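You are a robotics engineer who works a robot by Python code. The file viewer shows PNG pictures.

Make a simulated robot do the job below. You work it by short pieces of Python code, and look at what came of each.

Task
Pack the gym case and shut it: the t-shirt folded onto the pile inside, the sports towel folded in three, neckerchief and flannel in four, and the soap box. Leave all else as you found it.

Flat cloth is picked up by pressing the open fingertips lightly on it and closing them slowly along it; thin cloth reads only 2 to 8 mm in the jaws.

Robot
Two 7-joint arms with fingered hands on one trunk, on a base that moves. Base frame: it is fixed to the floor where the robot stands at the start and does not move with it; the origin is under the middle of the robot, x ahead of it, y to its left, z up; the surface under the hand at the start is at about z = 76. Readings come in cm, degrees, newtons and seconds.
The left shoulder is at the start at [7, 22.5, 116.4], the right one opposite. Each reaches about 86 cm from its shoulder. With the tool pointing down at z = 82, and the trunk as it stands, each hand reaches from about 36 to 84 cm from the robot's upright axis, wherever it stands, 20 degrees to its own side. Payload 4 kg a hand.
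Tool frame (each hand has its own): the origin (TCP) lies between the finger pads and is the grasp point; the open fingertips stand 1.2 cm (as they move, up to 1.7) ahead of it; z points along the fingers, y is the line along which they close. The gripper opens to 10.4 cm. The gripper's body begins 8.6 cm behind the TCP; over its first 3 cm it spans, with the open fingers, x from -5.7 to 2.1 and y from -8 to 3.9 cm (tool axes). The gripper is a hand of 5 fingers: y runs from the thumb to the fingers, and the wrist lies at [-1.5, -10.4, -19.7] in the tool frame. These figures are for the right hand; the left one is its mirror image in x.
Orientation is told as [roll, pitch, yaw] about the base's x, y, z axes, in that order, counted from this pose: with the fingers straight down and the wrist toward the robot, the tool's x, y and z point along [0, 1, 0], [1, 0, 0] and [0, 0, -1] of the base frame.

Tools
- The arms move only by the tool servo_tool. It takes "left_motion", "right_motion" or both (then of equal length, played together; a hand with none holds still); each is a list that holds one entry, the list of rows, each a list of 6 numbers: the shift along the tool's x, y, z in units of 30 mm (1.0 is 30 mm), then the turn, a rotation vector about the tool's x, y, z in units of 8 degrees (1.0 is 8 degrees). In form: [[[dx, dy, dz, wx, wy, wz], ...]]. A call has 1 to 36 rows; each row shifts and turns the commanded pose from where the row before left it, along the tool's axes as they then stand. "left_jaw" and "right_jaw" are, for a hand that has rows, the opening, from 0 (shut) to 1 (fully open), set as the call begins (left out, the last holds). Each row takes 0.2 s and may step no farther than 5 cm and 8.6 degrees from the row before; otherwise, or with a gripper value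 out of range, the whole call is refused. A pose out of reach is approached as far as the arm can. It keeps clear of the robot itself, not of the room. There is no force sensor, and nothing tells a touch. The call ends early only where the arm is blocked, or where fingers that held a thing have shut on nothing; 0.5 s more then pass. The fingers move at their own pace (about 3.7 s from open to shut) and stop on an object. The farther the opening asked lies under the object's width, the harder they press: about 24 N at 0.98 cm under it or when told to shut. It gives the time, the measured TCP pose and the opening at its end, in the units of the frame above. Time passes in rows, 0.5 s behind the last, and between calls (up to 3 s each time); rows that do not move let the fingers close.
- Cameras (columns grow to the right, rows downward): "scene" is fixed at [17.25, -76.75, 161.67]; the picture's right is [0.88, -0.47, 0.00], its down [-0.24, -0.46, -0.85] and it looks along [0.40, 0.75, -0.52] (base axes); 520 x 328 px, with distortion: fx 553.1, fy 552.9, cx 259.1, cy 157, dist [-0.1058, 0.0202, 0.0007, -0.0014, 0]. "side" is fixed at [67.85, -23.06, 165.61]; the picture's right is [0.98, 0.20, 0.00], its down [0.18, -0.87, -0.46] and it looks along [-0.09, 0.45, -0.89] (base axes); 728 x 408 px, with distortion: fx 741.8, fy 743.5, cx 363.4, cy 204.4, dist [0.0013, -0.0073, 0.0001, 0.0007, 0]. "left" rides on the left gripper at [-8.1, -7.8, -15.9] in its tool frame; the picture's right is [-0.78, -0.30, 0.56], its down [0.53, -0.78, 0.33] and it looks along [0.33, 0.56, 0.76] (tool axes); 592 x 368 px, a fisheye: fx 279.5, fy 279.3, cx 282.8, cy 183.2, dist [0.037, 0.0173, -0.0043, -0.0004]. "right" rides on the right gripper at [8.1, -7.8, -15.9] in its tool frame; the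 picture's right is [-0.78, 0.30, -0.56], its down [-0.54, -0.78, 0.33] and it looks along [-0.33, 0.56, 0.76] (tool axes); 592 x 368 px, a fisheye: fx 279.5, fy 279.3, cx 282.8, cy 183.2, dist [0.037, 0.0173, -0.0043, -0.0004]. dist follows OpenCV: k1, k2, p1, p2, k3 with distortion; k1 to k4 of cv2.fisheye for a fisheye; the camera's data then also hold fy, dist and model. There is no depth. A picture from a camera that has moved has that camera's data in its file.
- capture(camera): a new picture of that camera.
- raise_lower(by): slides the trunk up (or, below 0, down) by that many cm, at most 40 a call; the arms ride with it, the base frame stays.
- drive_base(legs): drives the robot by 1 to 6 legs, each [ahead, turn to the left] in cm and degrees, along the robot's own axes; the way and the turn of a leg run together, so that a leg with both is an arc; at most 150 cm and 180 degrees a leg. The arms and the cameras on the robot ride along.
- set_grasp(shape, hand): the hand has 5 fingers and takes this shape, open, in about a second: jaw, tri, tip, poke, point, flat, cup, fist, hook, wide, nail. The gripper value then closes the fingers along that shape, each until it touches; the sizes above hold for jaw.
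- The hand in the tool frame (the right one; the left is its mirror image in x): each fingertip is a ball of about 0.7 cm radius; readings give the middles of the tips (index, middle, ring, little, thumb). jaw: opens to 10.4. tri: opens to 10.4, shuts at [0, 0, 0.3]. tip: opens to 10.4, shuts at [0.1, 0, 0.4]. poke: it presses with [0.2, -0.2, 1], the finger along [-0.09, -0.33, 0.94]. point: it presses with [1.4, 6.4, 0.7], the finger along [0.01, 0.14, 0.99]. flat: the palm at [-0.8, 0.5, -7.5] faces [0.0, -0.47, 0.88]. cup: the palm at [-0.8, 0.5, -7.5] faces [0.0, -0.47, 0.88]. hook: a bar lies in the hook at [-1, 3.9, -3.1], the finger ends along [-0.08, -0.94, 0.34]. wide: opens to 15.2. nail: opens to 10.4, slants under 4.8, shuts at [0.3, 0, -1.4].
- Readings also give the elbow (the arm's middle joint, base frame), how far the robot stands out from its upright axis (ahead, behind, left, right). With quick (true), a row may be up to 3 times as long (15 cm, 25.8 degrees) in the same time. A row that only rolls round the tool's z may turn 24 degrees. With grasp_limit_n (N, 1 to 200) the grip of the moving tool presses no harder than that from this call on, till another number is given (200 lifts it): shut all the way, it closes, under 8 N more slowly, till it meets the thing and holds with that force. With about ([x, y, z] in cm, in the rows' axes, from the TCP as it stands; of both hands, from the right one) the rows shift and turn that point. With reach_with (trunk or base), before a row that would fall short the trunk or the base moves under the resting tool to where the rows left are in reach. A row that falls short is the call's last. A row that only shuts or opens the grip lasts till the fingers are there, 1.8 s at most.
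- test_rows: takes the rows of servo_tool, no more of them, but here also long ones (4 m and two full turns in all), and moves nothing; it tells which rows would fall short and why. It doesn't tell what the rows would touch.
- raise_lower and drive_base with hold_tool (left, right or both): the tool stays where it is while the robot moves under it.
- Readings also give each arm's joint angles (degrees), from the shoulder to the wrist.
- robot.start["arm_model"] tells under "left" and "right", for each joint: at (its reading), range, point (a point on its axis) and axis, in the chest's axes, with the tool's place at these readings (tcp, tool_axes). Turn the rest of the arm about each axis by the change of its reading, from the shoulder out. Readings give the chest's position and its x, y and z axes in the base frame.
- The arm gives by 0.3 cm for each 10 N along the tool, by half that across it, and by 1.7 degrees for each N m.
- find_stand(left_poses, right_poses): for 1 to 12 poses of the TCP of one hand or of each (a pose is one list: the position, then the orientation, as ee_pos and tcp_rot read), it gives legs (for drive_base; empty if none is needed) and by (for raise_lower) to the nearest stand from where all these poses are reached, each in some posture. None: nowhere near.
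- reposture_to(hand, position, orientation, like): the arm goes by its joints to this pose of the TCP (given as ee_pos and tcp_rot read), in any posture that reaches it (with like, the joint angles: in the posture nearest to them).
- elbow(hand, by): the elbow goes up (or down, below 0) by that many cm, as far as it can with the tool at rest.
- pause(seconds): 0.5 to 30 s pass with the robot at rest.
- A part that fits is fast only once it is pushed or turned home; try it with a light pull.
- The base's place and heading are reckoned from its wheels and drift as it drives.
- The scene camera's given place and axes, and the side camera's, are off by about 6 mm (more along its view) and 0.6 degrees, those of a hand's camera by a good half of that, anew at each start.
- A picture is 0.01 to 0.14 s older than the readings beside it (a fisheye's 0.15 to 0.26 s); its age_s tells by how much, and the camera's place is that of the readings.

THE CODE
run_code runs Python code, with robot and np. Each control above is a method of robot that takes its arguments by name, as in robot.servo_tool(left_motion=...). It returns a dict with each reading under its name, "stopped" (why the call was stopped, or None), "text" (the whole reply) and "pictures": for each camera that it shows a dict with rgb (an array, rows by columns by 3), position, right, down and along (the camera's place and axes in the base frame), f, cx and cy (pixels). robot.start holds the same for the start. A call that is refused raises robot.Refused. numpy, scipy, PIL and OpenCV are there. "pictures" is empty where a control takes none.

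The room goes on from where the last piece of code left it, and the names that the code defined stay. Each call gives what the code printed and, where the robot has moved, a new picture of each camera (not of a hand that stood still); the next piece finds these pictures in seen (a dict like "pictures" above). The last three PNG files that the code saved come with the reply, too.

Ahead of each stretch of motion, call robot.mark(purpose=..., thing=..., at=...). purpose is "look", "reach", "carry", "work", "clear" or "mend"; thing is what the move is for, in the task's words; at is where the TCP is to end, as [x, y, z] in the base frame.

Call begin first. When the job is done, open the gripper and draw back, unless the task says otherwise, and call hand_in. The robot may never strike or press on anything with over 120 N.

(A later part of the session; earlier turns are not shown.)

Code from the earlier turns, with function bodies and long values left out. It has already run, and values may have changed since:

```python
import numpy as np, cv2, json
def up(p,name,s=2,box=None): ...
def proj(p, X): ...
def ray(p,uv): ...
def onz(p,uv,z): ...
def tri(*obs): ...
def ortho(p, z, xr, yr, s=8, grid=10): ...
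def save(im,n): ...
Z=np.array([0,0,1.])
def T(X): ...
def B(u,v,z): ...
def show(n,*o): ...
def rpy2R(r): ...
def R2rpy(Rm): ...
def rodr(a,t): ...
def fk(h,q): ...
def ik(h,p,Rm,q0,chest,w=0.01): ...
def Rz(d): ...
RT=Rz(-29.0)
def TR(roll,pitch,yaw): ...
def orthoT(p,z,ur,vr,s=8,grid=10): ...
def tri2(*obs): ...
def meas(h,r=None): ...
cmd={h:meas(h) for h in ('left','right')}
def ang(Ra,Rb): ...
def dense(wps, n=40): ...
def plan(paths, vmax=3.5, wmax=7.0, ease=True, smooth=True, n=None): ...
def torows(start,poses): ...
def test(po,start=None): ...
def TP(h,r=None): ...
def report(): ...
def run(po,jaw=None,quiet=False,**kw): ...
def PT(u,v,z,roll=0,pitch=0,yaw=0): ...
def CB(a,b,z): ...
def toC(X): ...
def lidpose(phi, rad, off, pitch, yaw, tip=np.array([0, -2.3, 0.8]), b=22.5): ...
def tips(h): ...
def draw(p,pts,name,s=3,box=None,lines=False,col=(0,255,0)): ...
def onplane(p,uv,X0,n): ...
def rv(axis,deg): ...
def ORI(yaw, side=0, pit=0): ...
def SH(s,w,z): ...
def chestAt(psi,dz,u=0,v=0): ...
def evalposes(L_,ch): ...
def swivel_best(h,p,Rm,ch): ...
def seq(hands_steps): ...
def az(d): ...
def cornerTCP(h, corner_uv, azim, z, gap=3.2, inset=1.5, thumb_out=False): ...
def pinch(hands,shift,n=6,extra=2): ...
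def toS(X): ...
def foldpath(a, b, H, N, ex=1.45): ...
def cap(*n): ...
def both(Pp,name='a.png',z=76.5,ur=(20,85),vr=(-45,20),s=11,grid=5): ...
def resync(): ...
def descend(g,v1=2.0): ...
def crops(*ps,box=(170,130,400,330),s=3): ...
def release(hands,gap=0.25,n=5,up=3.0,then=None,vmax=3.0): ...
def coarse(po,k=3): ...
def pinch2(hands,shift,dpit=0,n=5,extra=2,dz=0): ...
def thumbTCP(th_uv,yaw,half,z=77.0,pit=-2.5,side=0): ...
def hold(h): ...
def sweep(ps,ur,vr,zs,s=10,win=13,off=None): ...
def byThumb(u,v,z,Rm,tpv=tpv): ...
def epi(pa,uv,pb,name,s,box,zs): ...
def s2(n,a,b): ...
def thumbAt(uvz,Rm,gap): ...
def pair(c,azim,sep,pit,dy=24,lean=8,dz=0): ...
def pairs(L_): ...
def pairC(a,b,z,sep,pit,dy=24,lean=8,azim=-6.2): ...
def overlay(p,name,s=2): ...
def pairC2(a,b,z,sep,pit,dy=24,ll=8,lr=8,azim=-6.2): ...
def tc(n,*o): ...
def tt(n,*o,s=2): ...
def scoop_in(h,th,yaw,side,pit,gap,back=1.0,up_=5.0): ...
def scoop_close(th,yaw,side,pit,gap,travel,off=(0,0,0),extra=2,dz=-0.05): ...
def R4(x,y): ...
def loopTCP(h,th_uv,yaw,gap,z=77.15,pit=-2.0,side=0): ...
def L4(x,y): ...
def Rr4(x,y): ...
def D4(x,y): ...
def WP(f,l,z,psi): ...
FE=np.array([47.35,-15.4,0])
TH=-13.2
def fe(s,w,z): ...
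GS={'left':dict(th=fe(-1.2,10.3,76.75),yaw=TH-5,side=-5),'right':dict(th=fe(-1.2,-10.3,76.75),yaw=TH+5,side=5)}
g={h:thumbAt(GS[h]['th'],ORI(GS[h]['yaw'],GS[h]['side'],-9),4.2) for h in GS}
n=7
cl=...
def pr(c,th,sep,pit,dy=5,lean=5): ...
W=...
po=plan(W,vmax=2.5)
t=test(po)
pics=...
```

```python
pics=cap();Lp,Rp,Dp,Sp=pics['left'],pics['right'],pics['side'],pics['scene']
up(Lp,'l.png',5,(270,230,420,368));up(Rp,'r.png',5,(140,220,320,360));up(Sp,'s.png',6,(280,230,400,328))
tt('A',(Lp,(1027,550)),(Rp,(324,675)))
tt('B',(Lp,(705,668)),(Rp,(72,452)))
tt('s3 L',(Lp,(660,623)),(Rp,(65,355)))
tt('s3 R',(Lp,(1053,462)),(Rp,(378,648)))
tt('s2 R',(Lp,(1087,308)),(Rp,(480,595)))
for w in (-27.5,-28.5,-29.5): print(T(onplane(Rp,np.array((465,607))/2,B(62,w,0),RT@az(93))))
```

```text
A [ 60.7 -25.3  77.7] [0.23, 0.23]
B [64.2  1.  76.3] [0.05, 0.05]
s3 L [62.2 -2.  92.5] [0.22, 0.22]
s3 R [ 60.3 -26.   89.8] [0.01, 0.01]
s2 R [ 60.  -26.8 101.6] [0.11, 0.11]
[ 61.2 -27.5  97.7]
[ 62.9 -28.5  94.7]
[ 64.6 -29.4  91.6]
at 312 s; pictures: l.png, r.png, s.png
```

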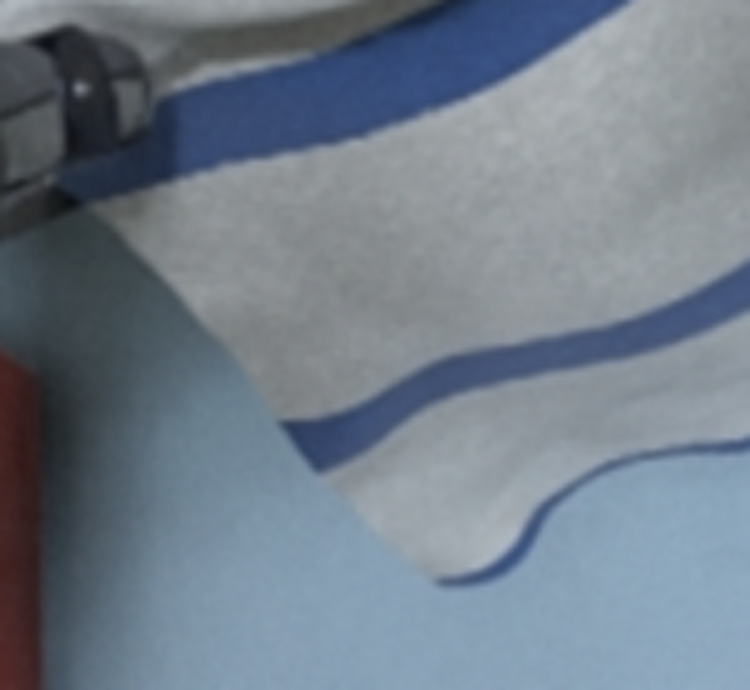

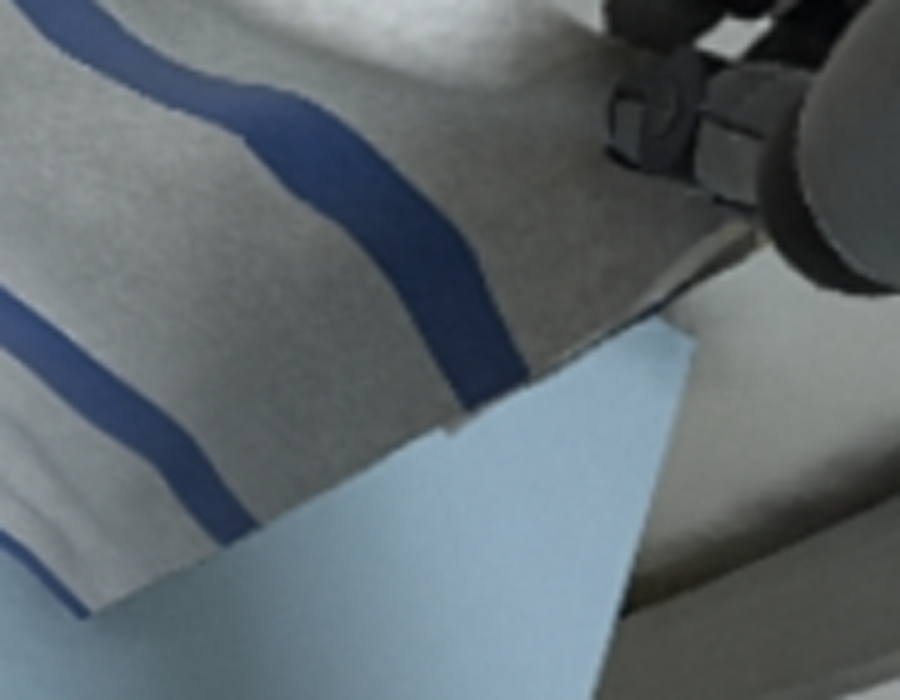

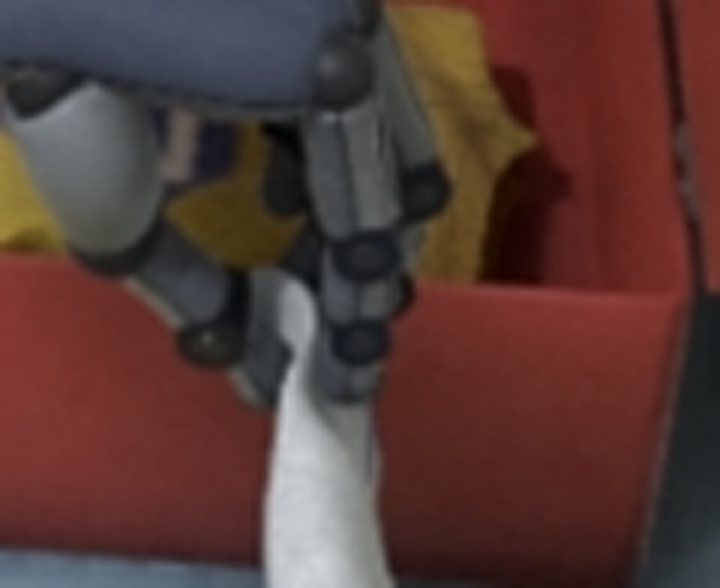

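```python
def prz(t,z,pit,th=3,sep=20,dz=-2.4,v0=-16): 
    c=np.array([61.5,v0,0])+az(th)*(t-61.5)+Z*z
    return pair(c,th,sep,pit,5,5,dz)
W=pairs([prz(59.5,106.3,-20),prz(55,101.5,-20),prz(50,96,-18),prz(46.5,91.2,-14)])
po=plan(W,vmax=2.2);t=test(po);print(t[:200])
if 'every row' in t:
    robot.mark(purpose='work',thing='sports towel',at=list(po['right'][-1][0]))
    r=run(po);print(hold('left'),hold('right'))
    pics=cap();up(pics['left'],'l.png',2);up(pics['right'],'r.png',2)
    both(pics,'a.png',z=76.5,ur=(35,72),vr=(-36,6),s=14,grid=2)
```

```text
every row is in reach
left fingertips at the last pose, as now bent (base frame): [[37.4, -28.9, 89.7], [38.0, -27.5, 89.5], [38.4, -25.8, 89.7], [39.0, -24.3, 90.8], [36.2, -27.7, 89.5]]
right finger
left [45.9 -6.8 90. ] [ -5.3 -14.2  -1. ] gap 0.0 err [-0.07  0.04 -0.01] 0.4 q [63.8, 29.1, -87.4, 130.3, 14.4, -109.7, 103.8] elbow [ 43.   25.3 103.5]
right [ 47.  -26.7  92.5] [  5.2 -13.9   6.8] gap 0.0 err [-0.04  0.05  0.07] 0.1 q [103.1, 51.1, -121.0, 122.4, 31.4, -38.8, 82.5] elbow [ 13.7 -53.4 120.6]
t 314.6 stopped None chest [0.0, -0.05, 116.58]
[1.76, 1.77] [1.55, 1.56]
at 315 s; pictures: scene, right, left, side, l.png, r.png, a.png
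```

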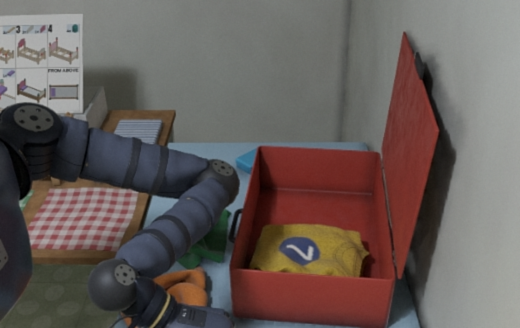

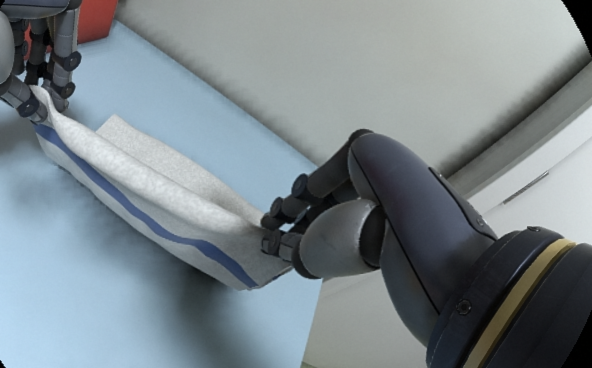

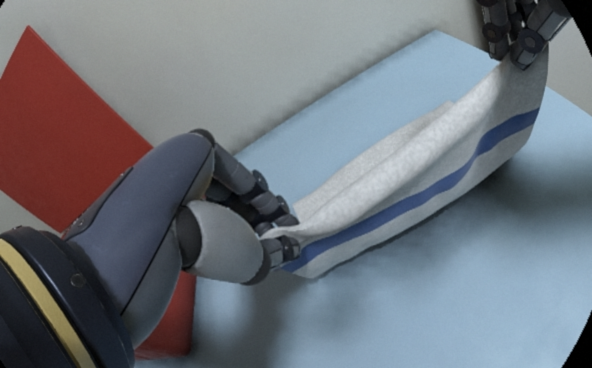

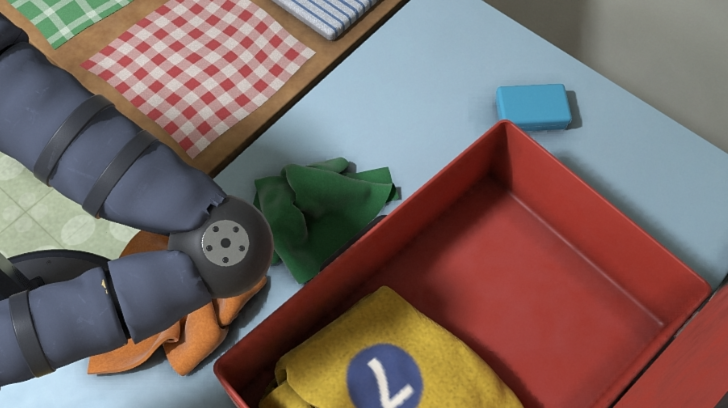

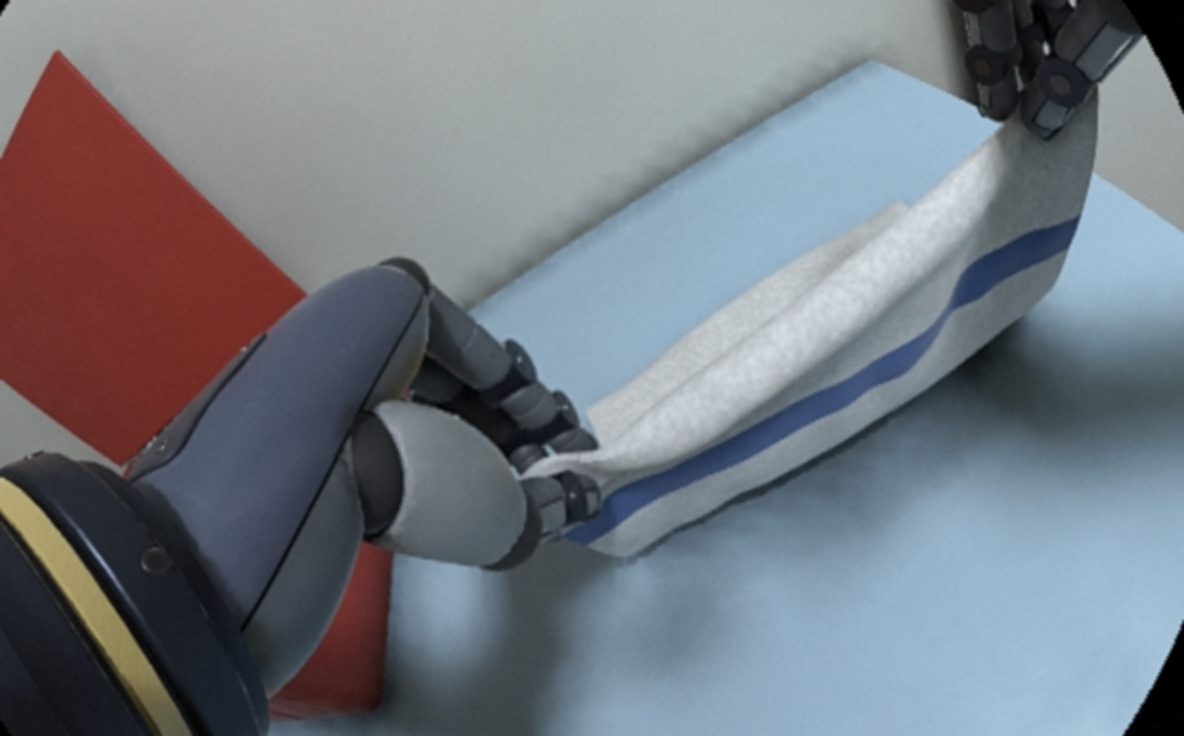

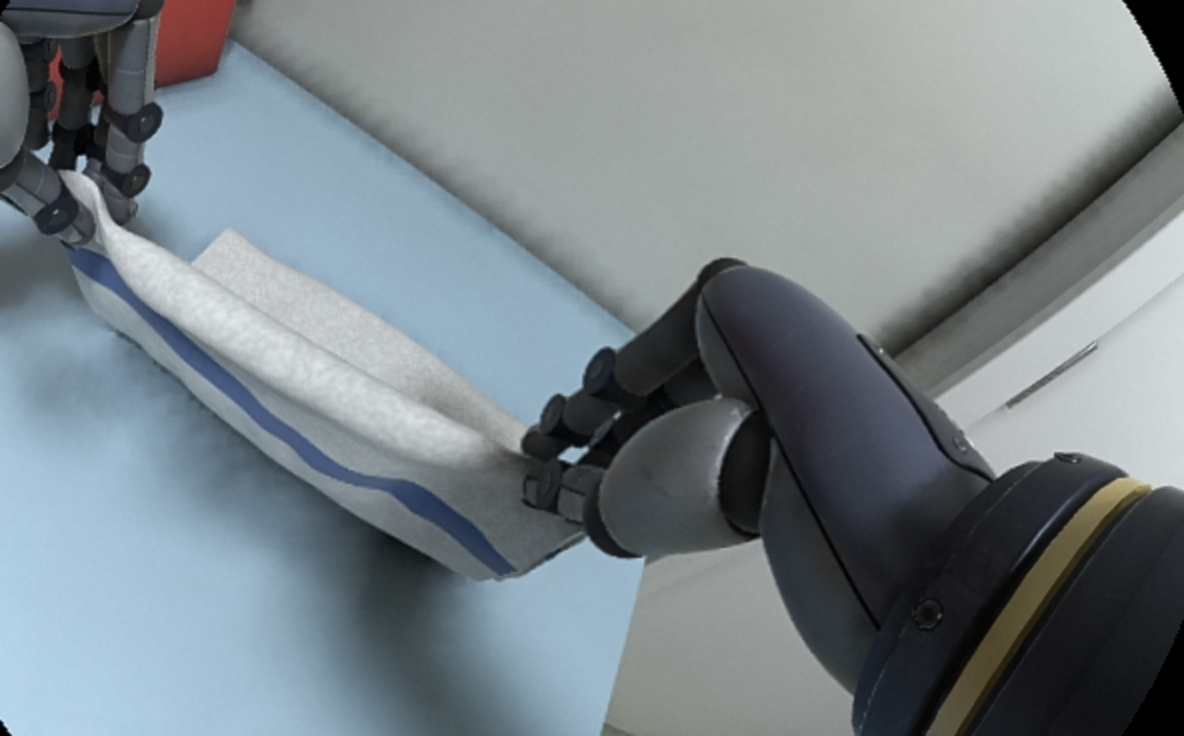

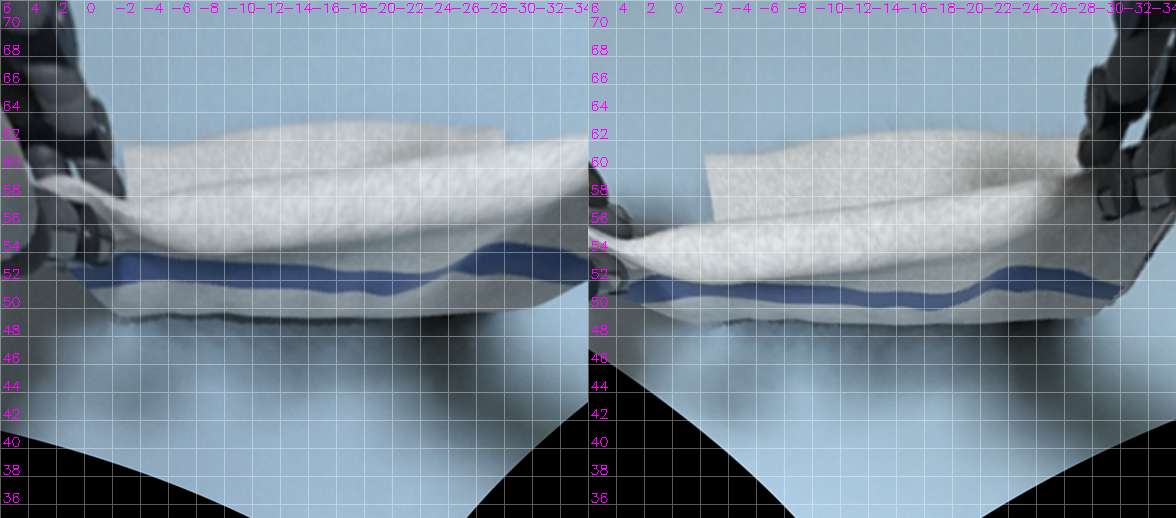

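```python
pics=cap();Lp,Rp=pics['left'],pics['right']
up(Lp,'l.png',7,(285,90,470,225));up(Rp,'r.png',7,(90,105,275,235))
tt('far L',(Lp,(588,410)),(Rp,(230,228)))
```

```text
far L [59.2 -3.8 78.6] [0.04, 0.04]
at 315 s; pictures: l.png, r.png
```

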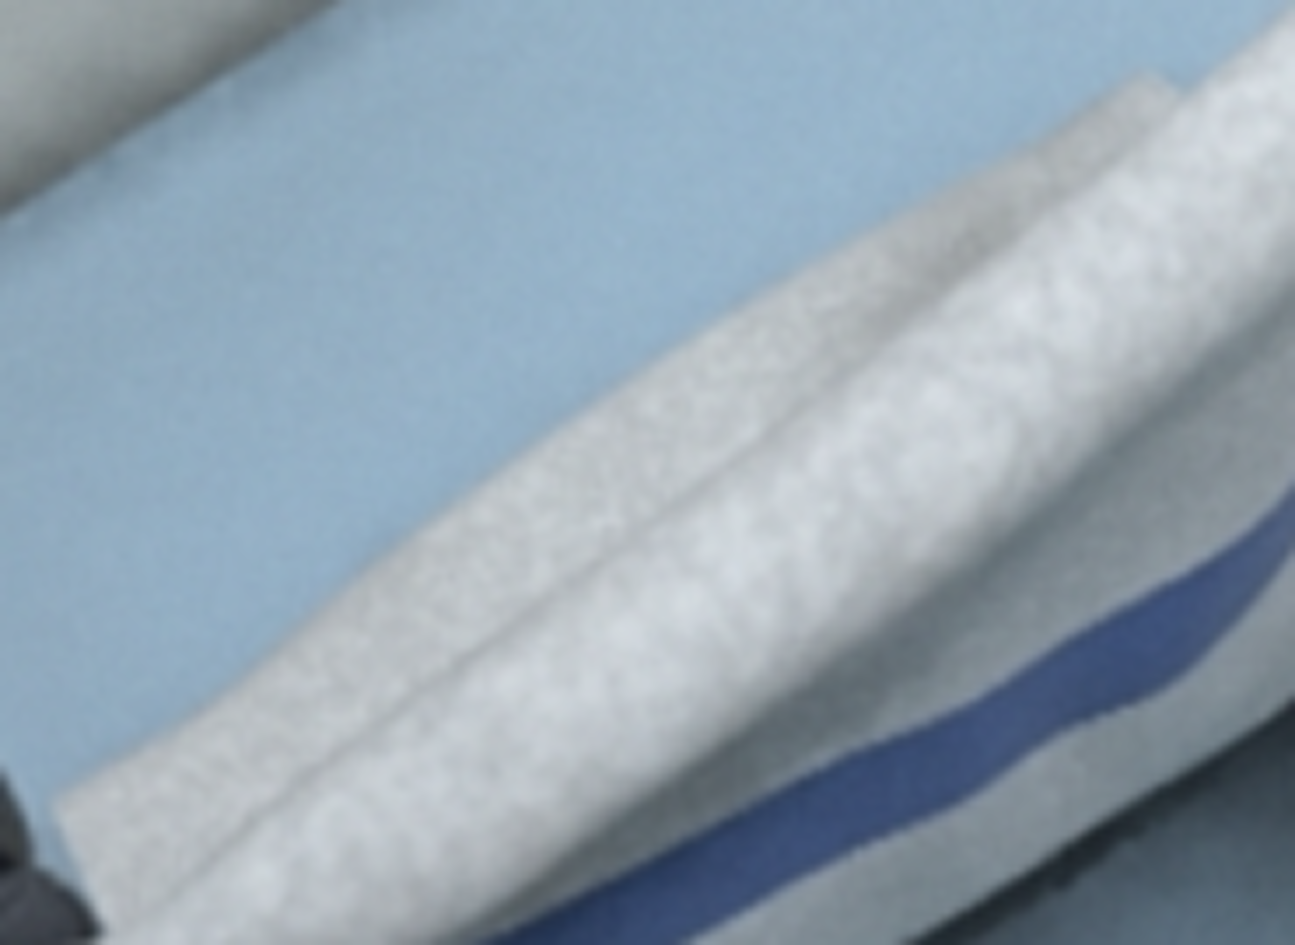

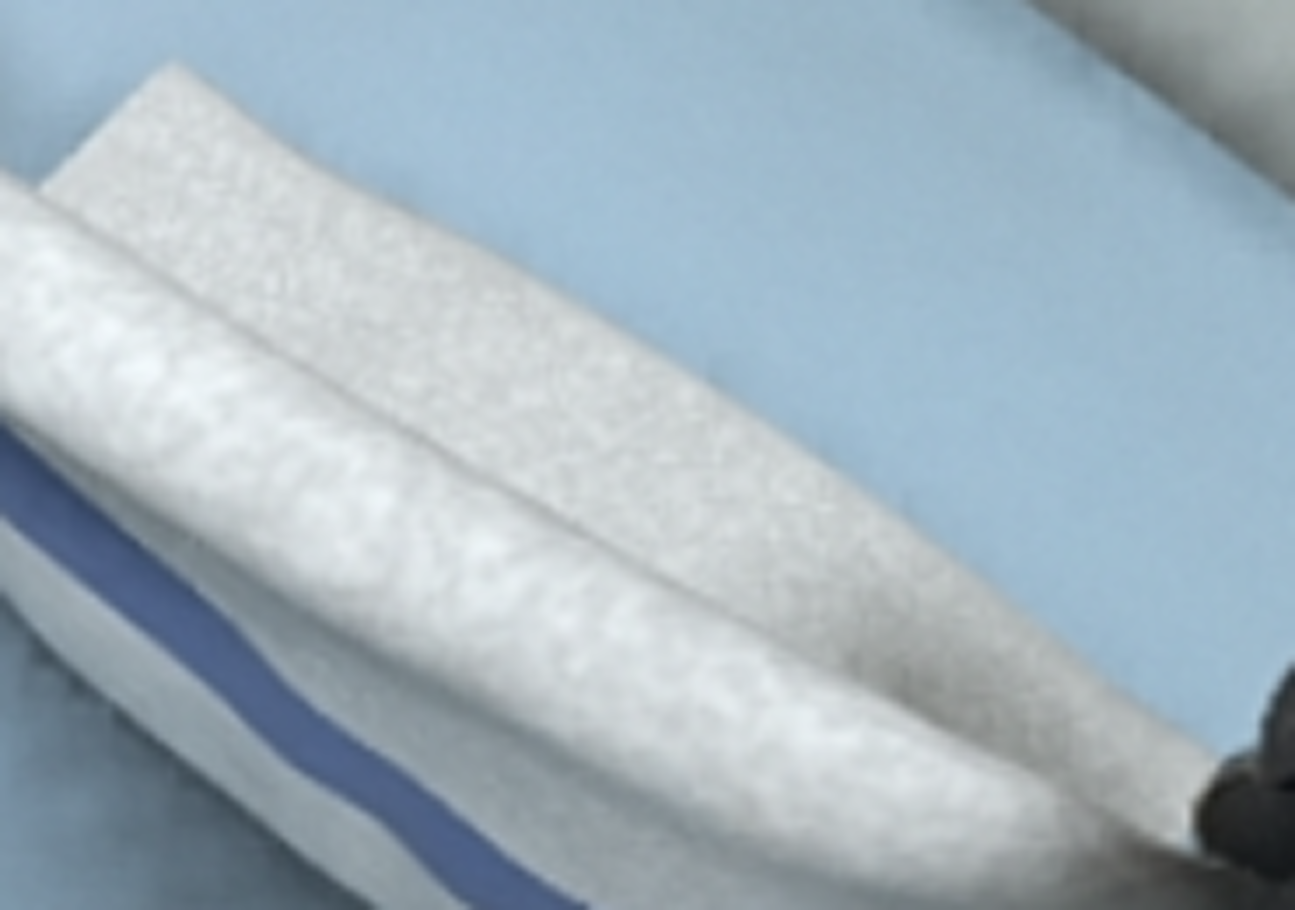

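```python
def prz2(t,z,pit,th,dy=5,lean=5,sep=20,dz=-2.4,v0=-16.8):
    return pair(np.array([t,v0,z]),th,sep,pit,dy,lean,dz)
for cand in [prz2(39,90.5,-22,-3,12,5),prz2(39,90,-20,-6,18,5),prz2(40,90,-20,-8,22,5)]:
    po=plan(pairs([cand]),vmax=1.3,wmax=4);t=test(po);print(t[:200].split('\n')[0])
    if 'every row' in t: break
if 'every row' in t:
    robot.mark(purpose='mend',thing='sports towel',at=list(po['right'][-1][0]))
    r=run(po);print(hold('left'),hold('right'))
    pics=cap();up(pics['left'],'l.png',2);up(pics['right'],'r.png',2)
    both(pics,'a.png',z=76.5,ur=(30,67),vr=(-36,6),s=14,grid=2)
```

```text
every row is in reach
left [39.5 -6.8 89.3] [ -5.4 -21.7 -12.7] gap 0.0 err [-0.06  0.05  0.01] 0.4 q [62.7, 27.8, -100.4, 140.8, -1.4, -112.1, 104.1] elbow [ 42.7  24.8 102.2]
right [ 38.5 -26.7  91.7] [  5.2 -21.6   7. ] gap 0.0 err [0.02 0.07 0.04] 0.4 q [93.9, 66.8, -120.3, 140.2, 6.3, -44.8, 90.0] elbow [  5.5 -56.2 116.3]
t 316.9 stopped None chest [0.03, -0.05, 116.29]
[1.76, 1.77] [1.55, 1.56]
at 317 s; pictures: scene, right, left, side, l.png, r.png, a.png
```

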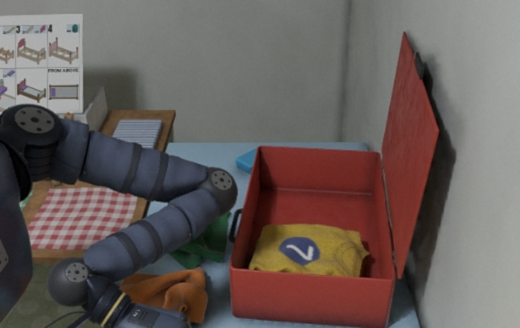

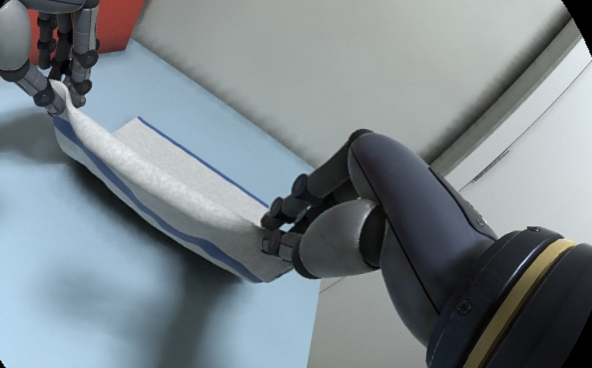

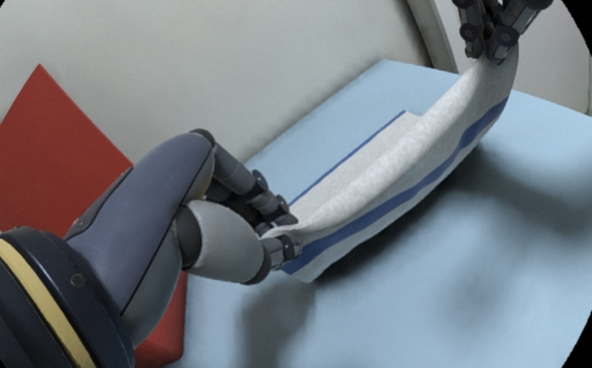

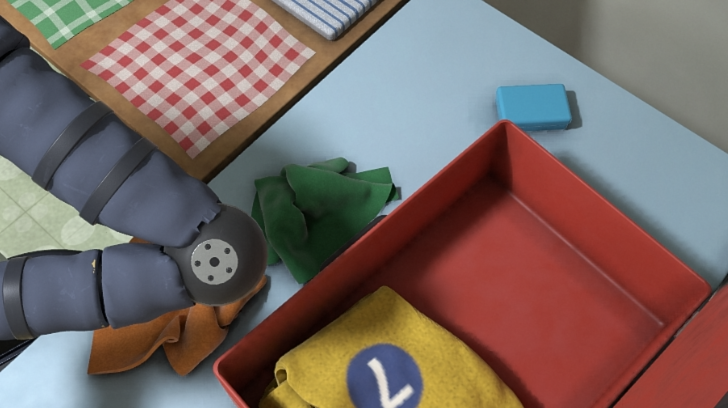

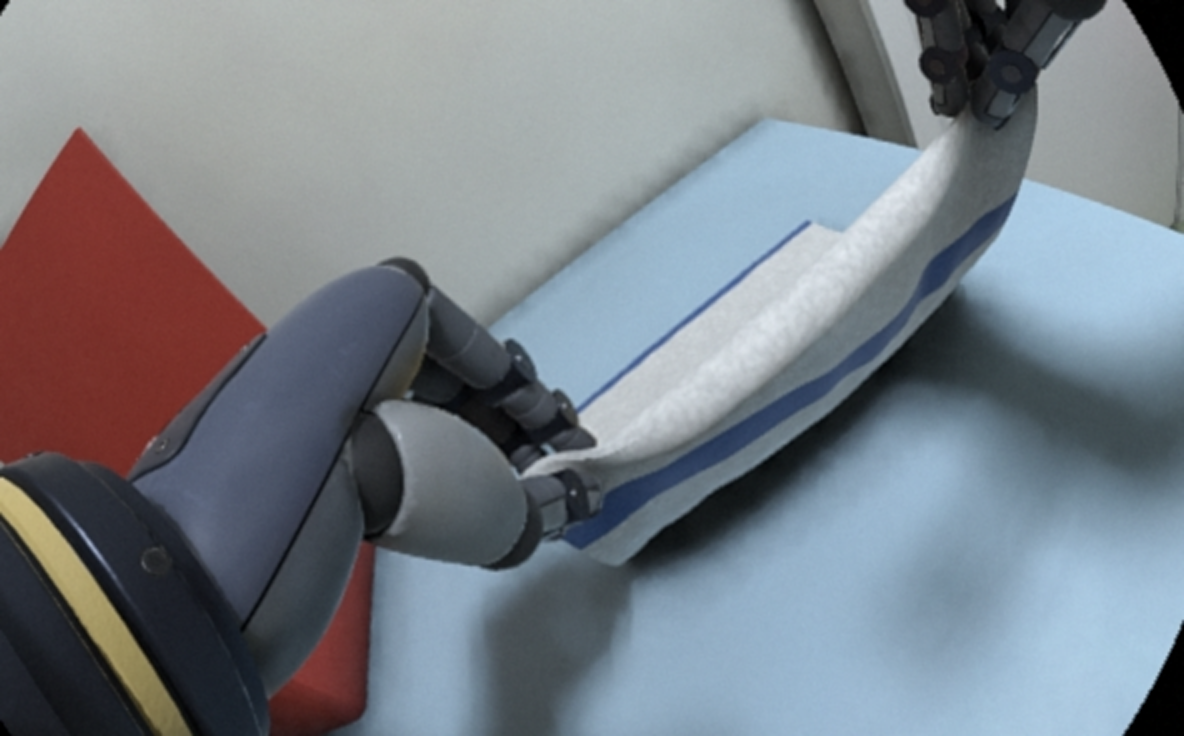

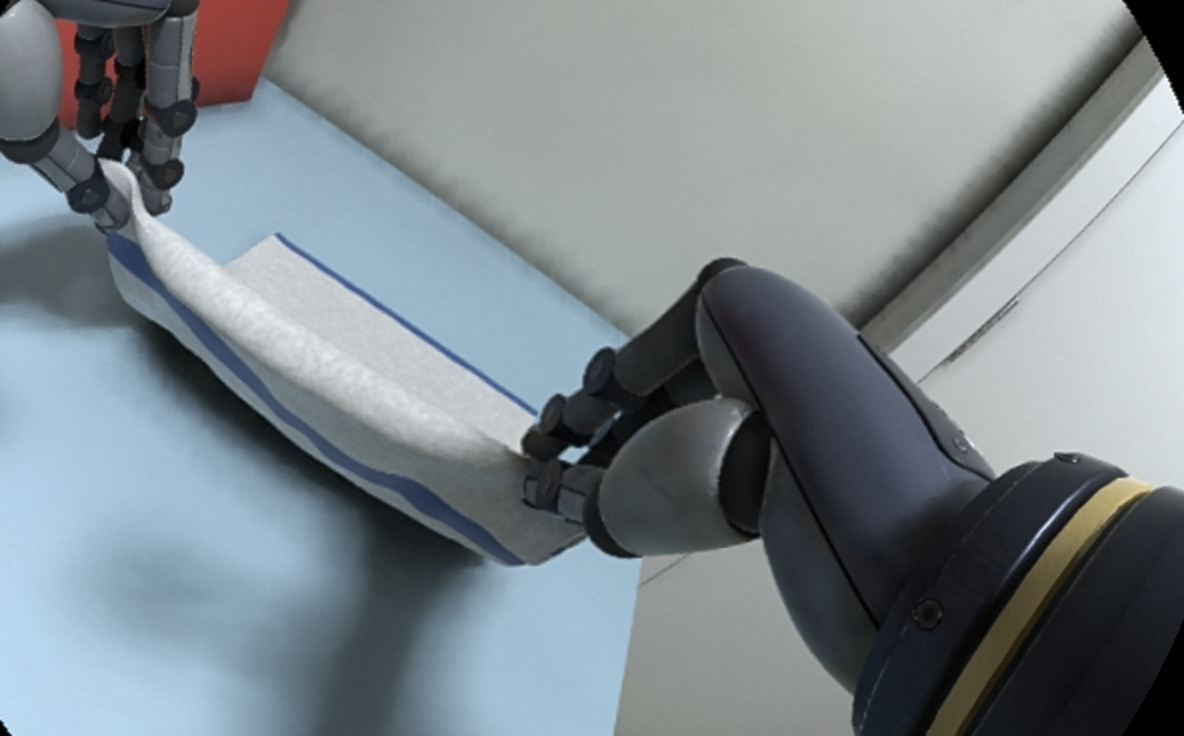

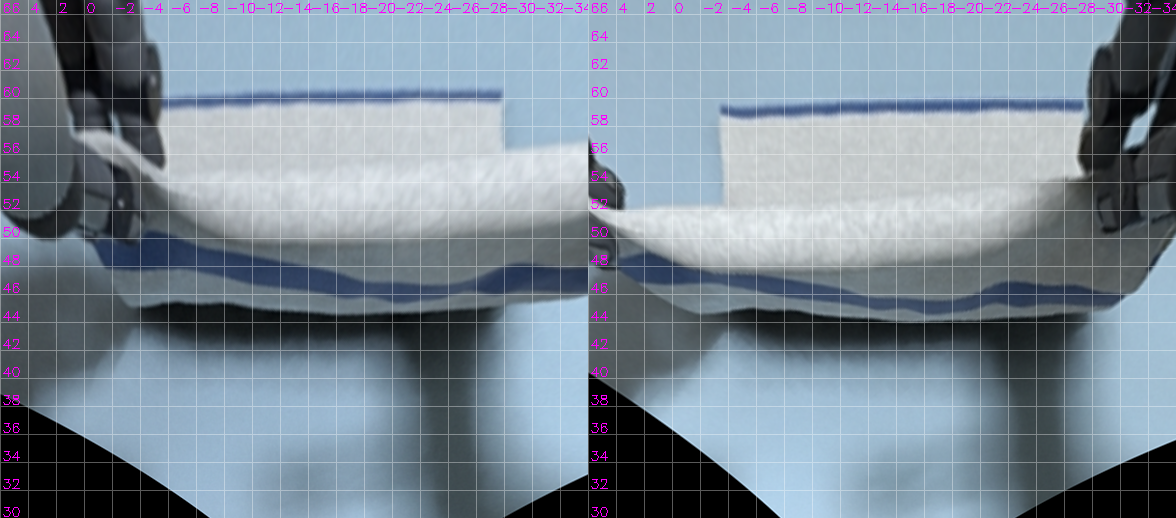

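```python
W={'left':[(B(44,-6.6,89.3),ORI(-10,-5,-16)),(B(49.3,-6.5,88),ORI(-7,-5,-8)),(B(54.3,-6.4,84.6),ORI(-5,-5,1)),(B(57.3,-6.4,79.9),ORI(-4,-5,8))],
   'right':[(B(44,-26.6,91.7),ORI(7,5,-16)),(B(50.3,-26.5,90.2),ORI(7,5,-8)),(B(56.2,-26.4,85.6),ORI(6,5,1)),(B(59.8,-26.4,79.9),ORI(6,5,8))]}
po=plan(W,vmax=2.0);t=test(po);print(t[:200])
if 'every row' in t:
    robot.mark(purpose='work',thing='sports towel',at=list(po['right'][-1][0]))
    r=run(po);print(hold('left'),hold('right'))
    pics=cap();up(pics['left'],'l.png',2);up(pics['right'],'r.png',2)
    both(pics,'a.png',z=77.5,ur=(38,67),vr=(-36,6),s=14,grid=2)
```

```text
every row is in reach
left fingertips at the last pose, as now bent (base frame): [[47.3, -34.0, 79.4], [47.9, -32.5, 79.3], [48.5, -31.0, 79.6], [49.6, -29.8, 80.7], [46.2, -32.7, 79.8]]
right finger
left [57.3 -6.4 80. ] [-5.4  7.9 -5. ] gap 0.0 err [-0.04 -0.02  0.08] 0.4 q [63.8, 33.2, -82.7, 96.9, 39.6, -74.5, 82.2] elbow [ 42.7  27.7 104. ]
right [ 59.7 -26.3  80. ] [5.  7.7 6.5] gap 0.0 err [-0.09  0.12  0.09] 0.3 q [89.0, 20.4, -119.3, 69.1, 87.5, -34.1, 33.9] elbow [ 27.4 -42.2 114.9]
t 320.7 stopped None chest [-0.01, -0.01, 116.41]
[1.76, 1.77] [1.41, 1.62]
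at 321 s; pictures: scene, right, left, side, l.png, r.png, a.png
```

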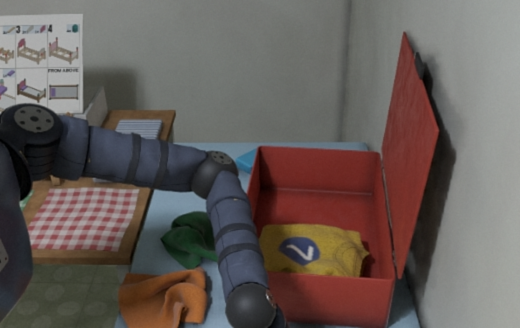

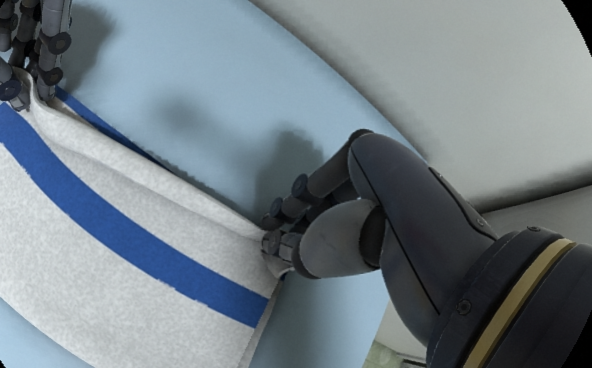

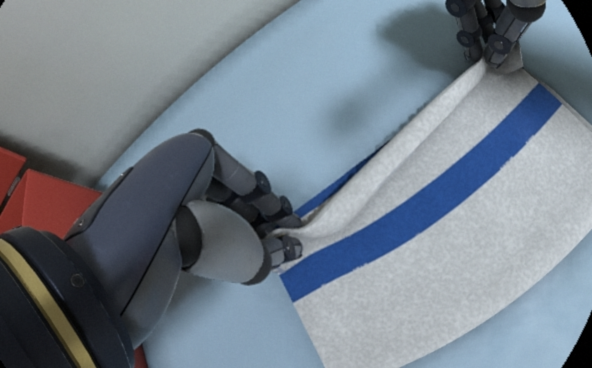

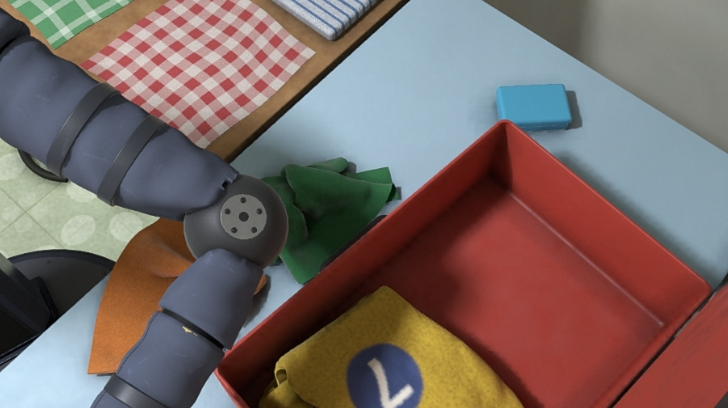

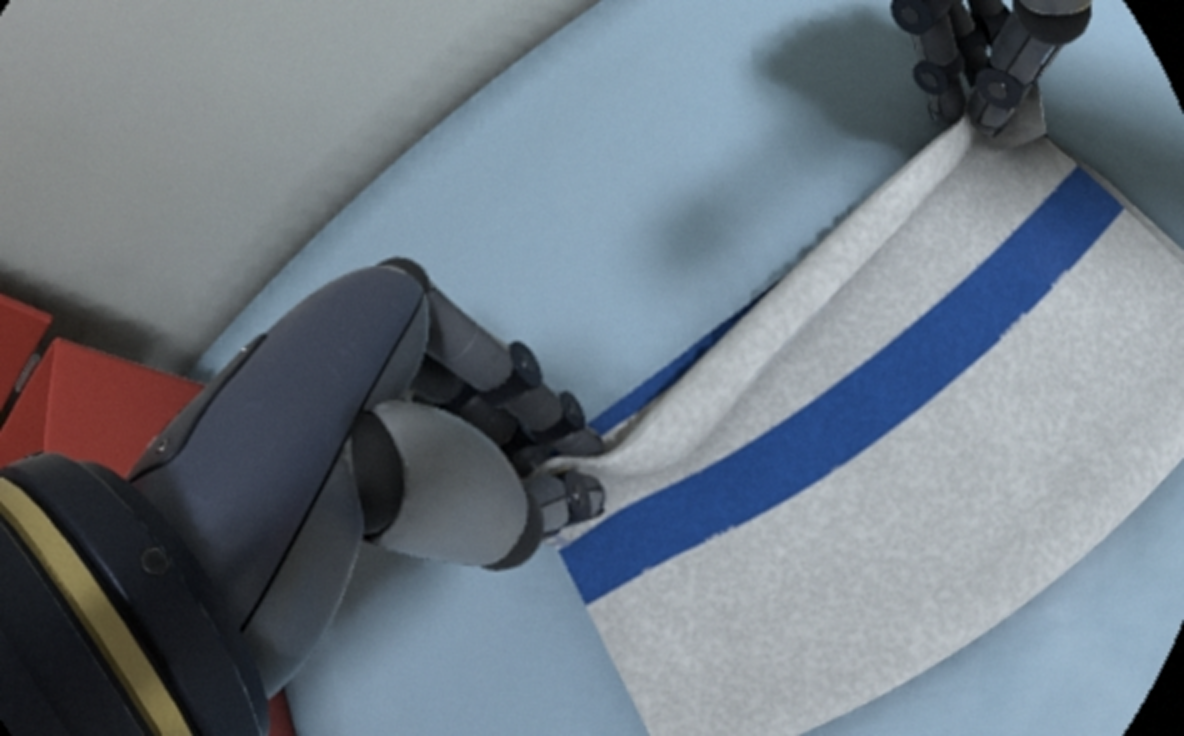

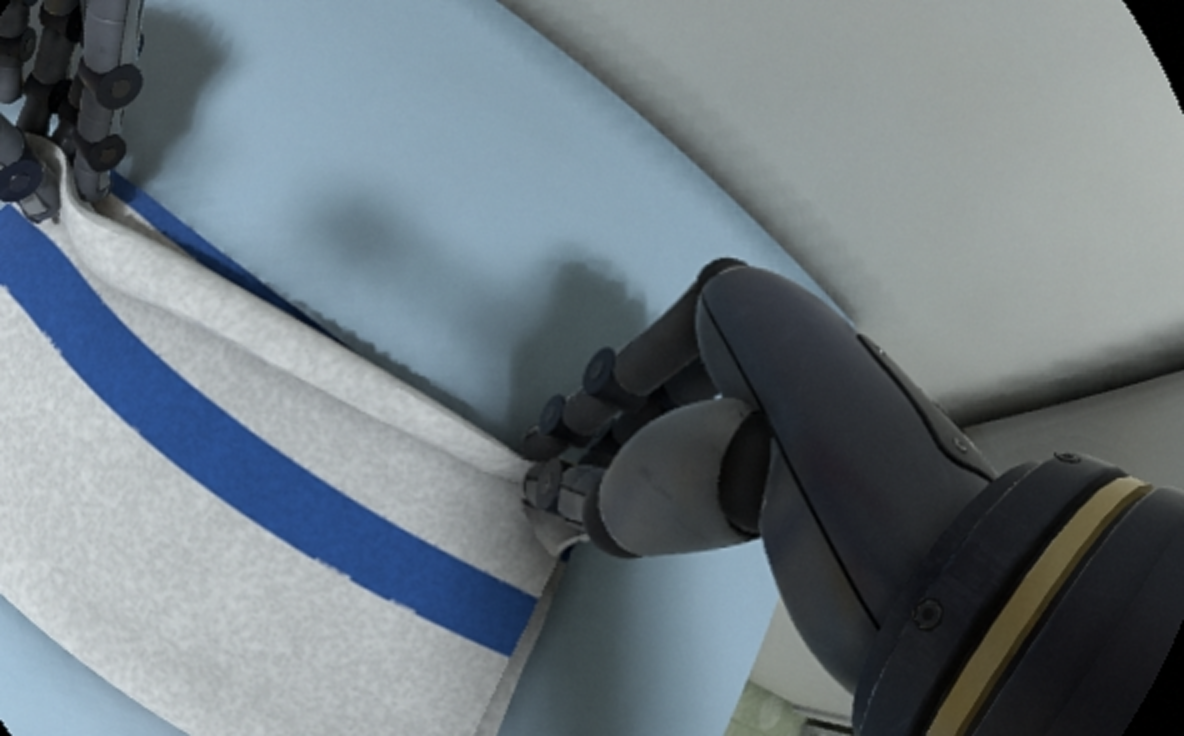

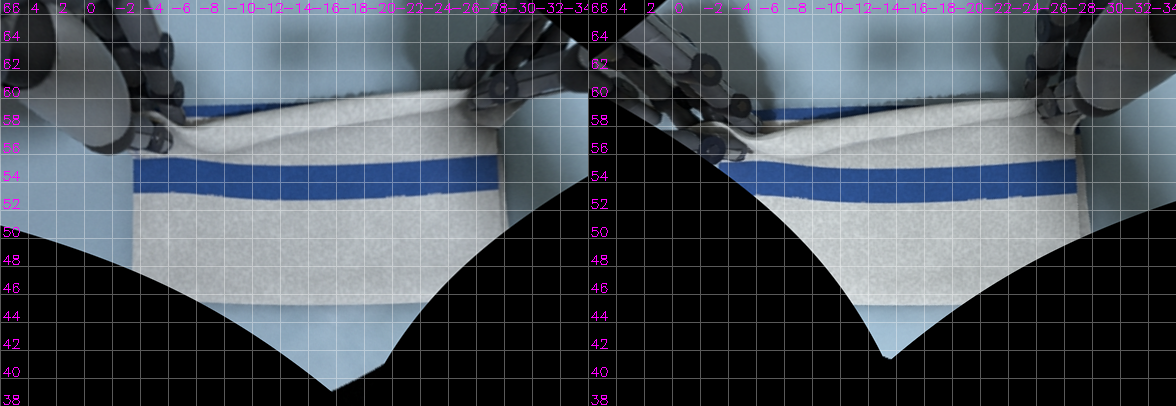

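```python
hs=['left','right']
po={h:[cmd[h]]*3 for h in hs}
l0,r0=cmd['left'][0],cmd['right'][0];f=RT@az(0)
thS=np.array([52.4,-1.9,76.6])
gL=thumbAt(thS,ORI(-88,0,-13),5.0)
p2=seq([({'left':[(l0+f*2+Z*0.3,cmd['left'][1]),(l0+f*5+Z*1.2,ORI(-4,-5,4)),(l0+f*6+Z*5,ORI(-10,-4,-2))],'right':[(r0+f*1.5+Z*0.4,cmd['right'][1]),(r0+f*3.5+Z*1.5,ORI(6,5,4)),(r0+f*4+Z*5,ORI(6,5,-2))]},dict(vmax=1.6,ease=False)),
   ({'left':[(B(58,-4,88),ORI(-50,0,-8)),(gL[0]+Z*6,gL[1])],'right':[(B(60,-31,90),ORI(6,5,-8)),(B(56,-34,93),ORI(6,5,-12))]},dict(vmax=3,wmax=7.8))])
for h in hs: po[h]+=p2[h]
t=test({'left':po['left']+[gL],'right':po['right']+[po['right'][-1]]});print(t[:300])
if 'every row' in t:
    robot.mark(purpose='reach',thing='sports towel',at=list(gL[0]))
    r=run(po,{'left':5/10.4,'right':0.3})
    pics=cap();up(pics['left'],'l.png',2);up(pics['right'],'r.png',2)
    both(pics,'a.png',z=77.5,ur=(38,67),vr=(-36,6),s=14,grid=2)
```

```text
every row is in reach
left fingertips at the last pose, as now bent (base frame): [[42.6, -30.1, 77.3], [44.4, -30.7, 77.2], [46.0, -31.1, 77.5], [47.4, -31.6, 78.8], [43.9, -29.0, 77.0]]
right fingertips at the last pose, as now bent (base frame): [[33.4, -56.3, 92.8], [32.2, -58.0, 92.6], [31.4, -
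left [52.4 -5.  83.6] [  0.  -13.1 -88.2] gap 5.08 err [-0.11  0.05  0.  ] 0.2 q [68.4, 51.0, -89.2, 99.9, 103.8, -32.1, -39.8] elbow [ 40.2  36.7 108.1]
right [ 56.  -33.9  93.1] [  4.9 -11.8   4.9] gap 3.06 err [-0.01  0.07  0.08] 0.3 q [103.7, 45.6, -120.2, 98.4, 58.8, -27.0, 56.1] elbow [ 16.4 -51.9 121.1]
t 326.3 stopped None chest [0.01, -0.03, 116.34]
at 326 s; pictures: scene, right, left, side, l.png, r.png, a.png
```

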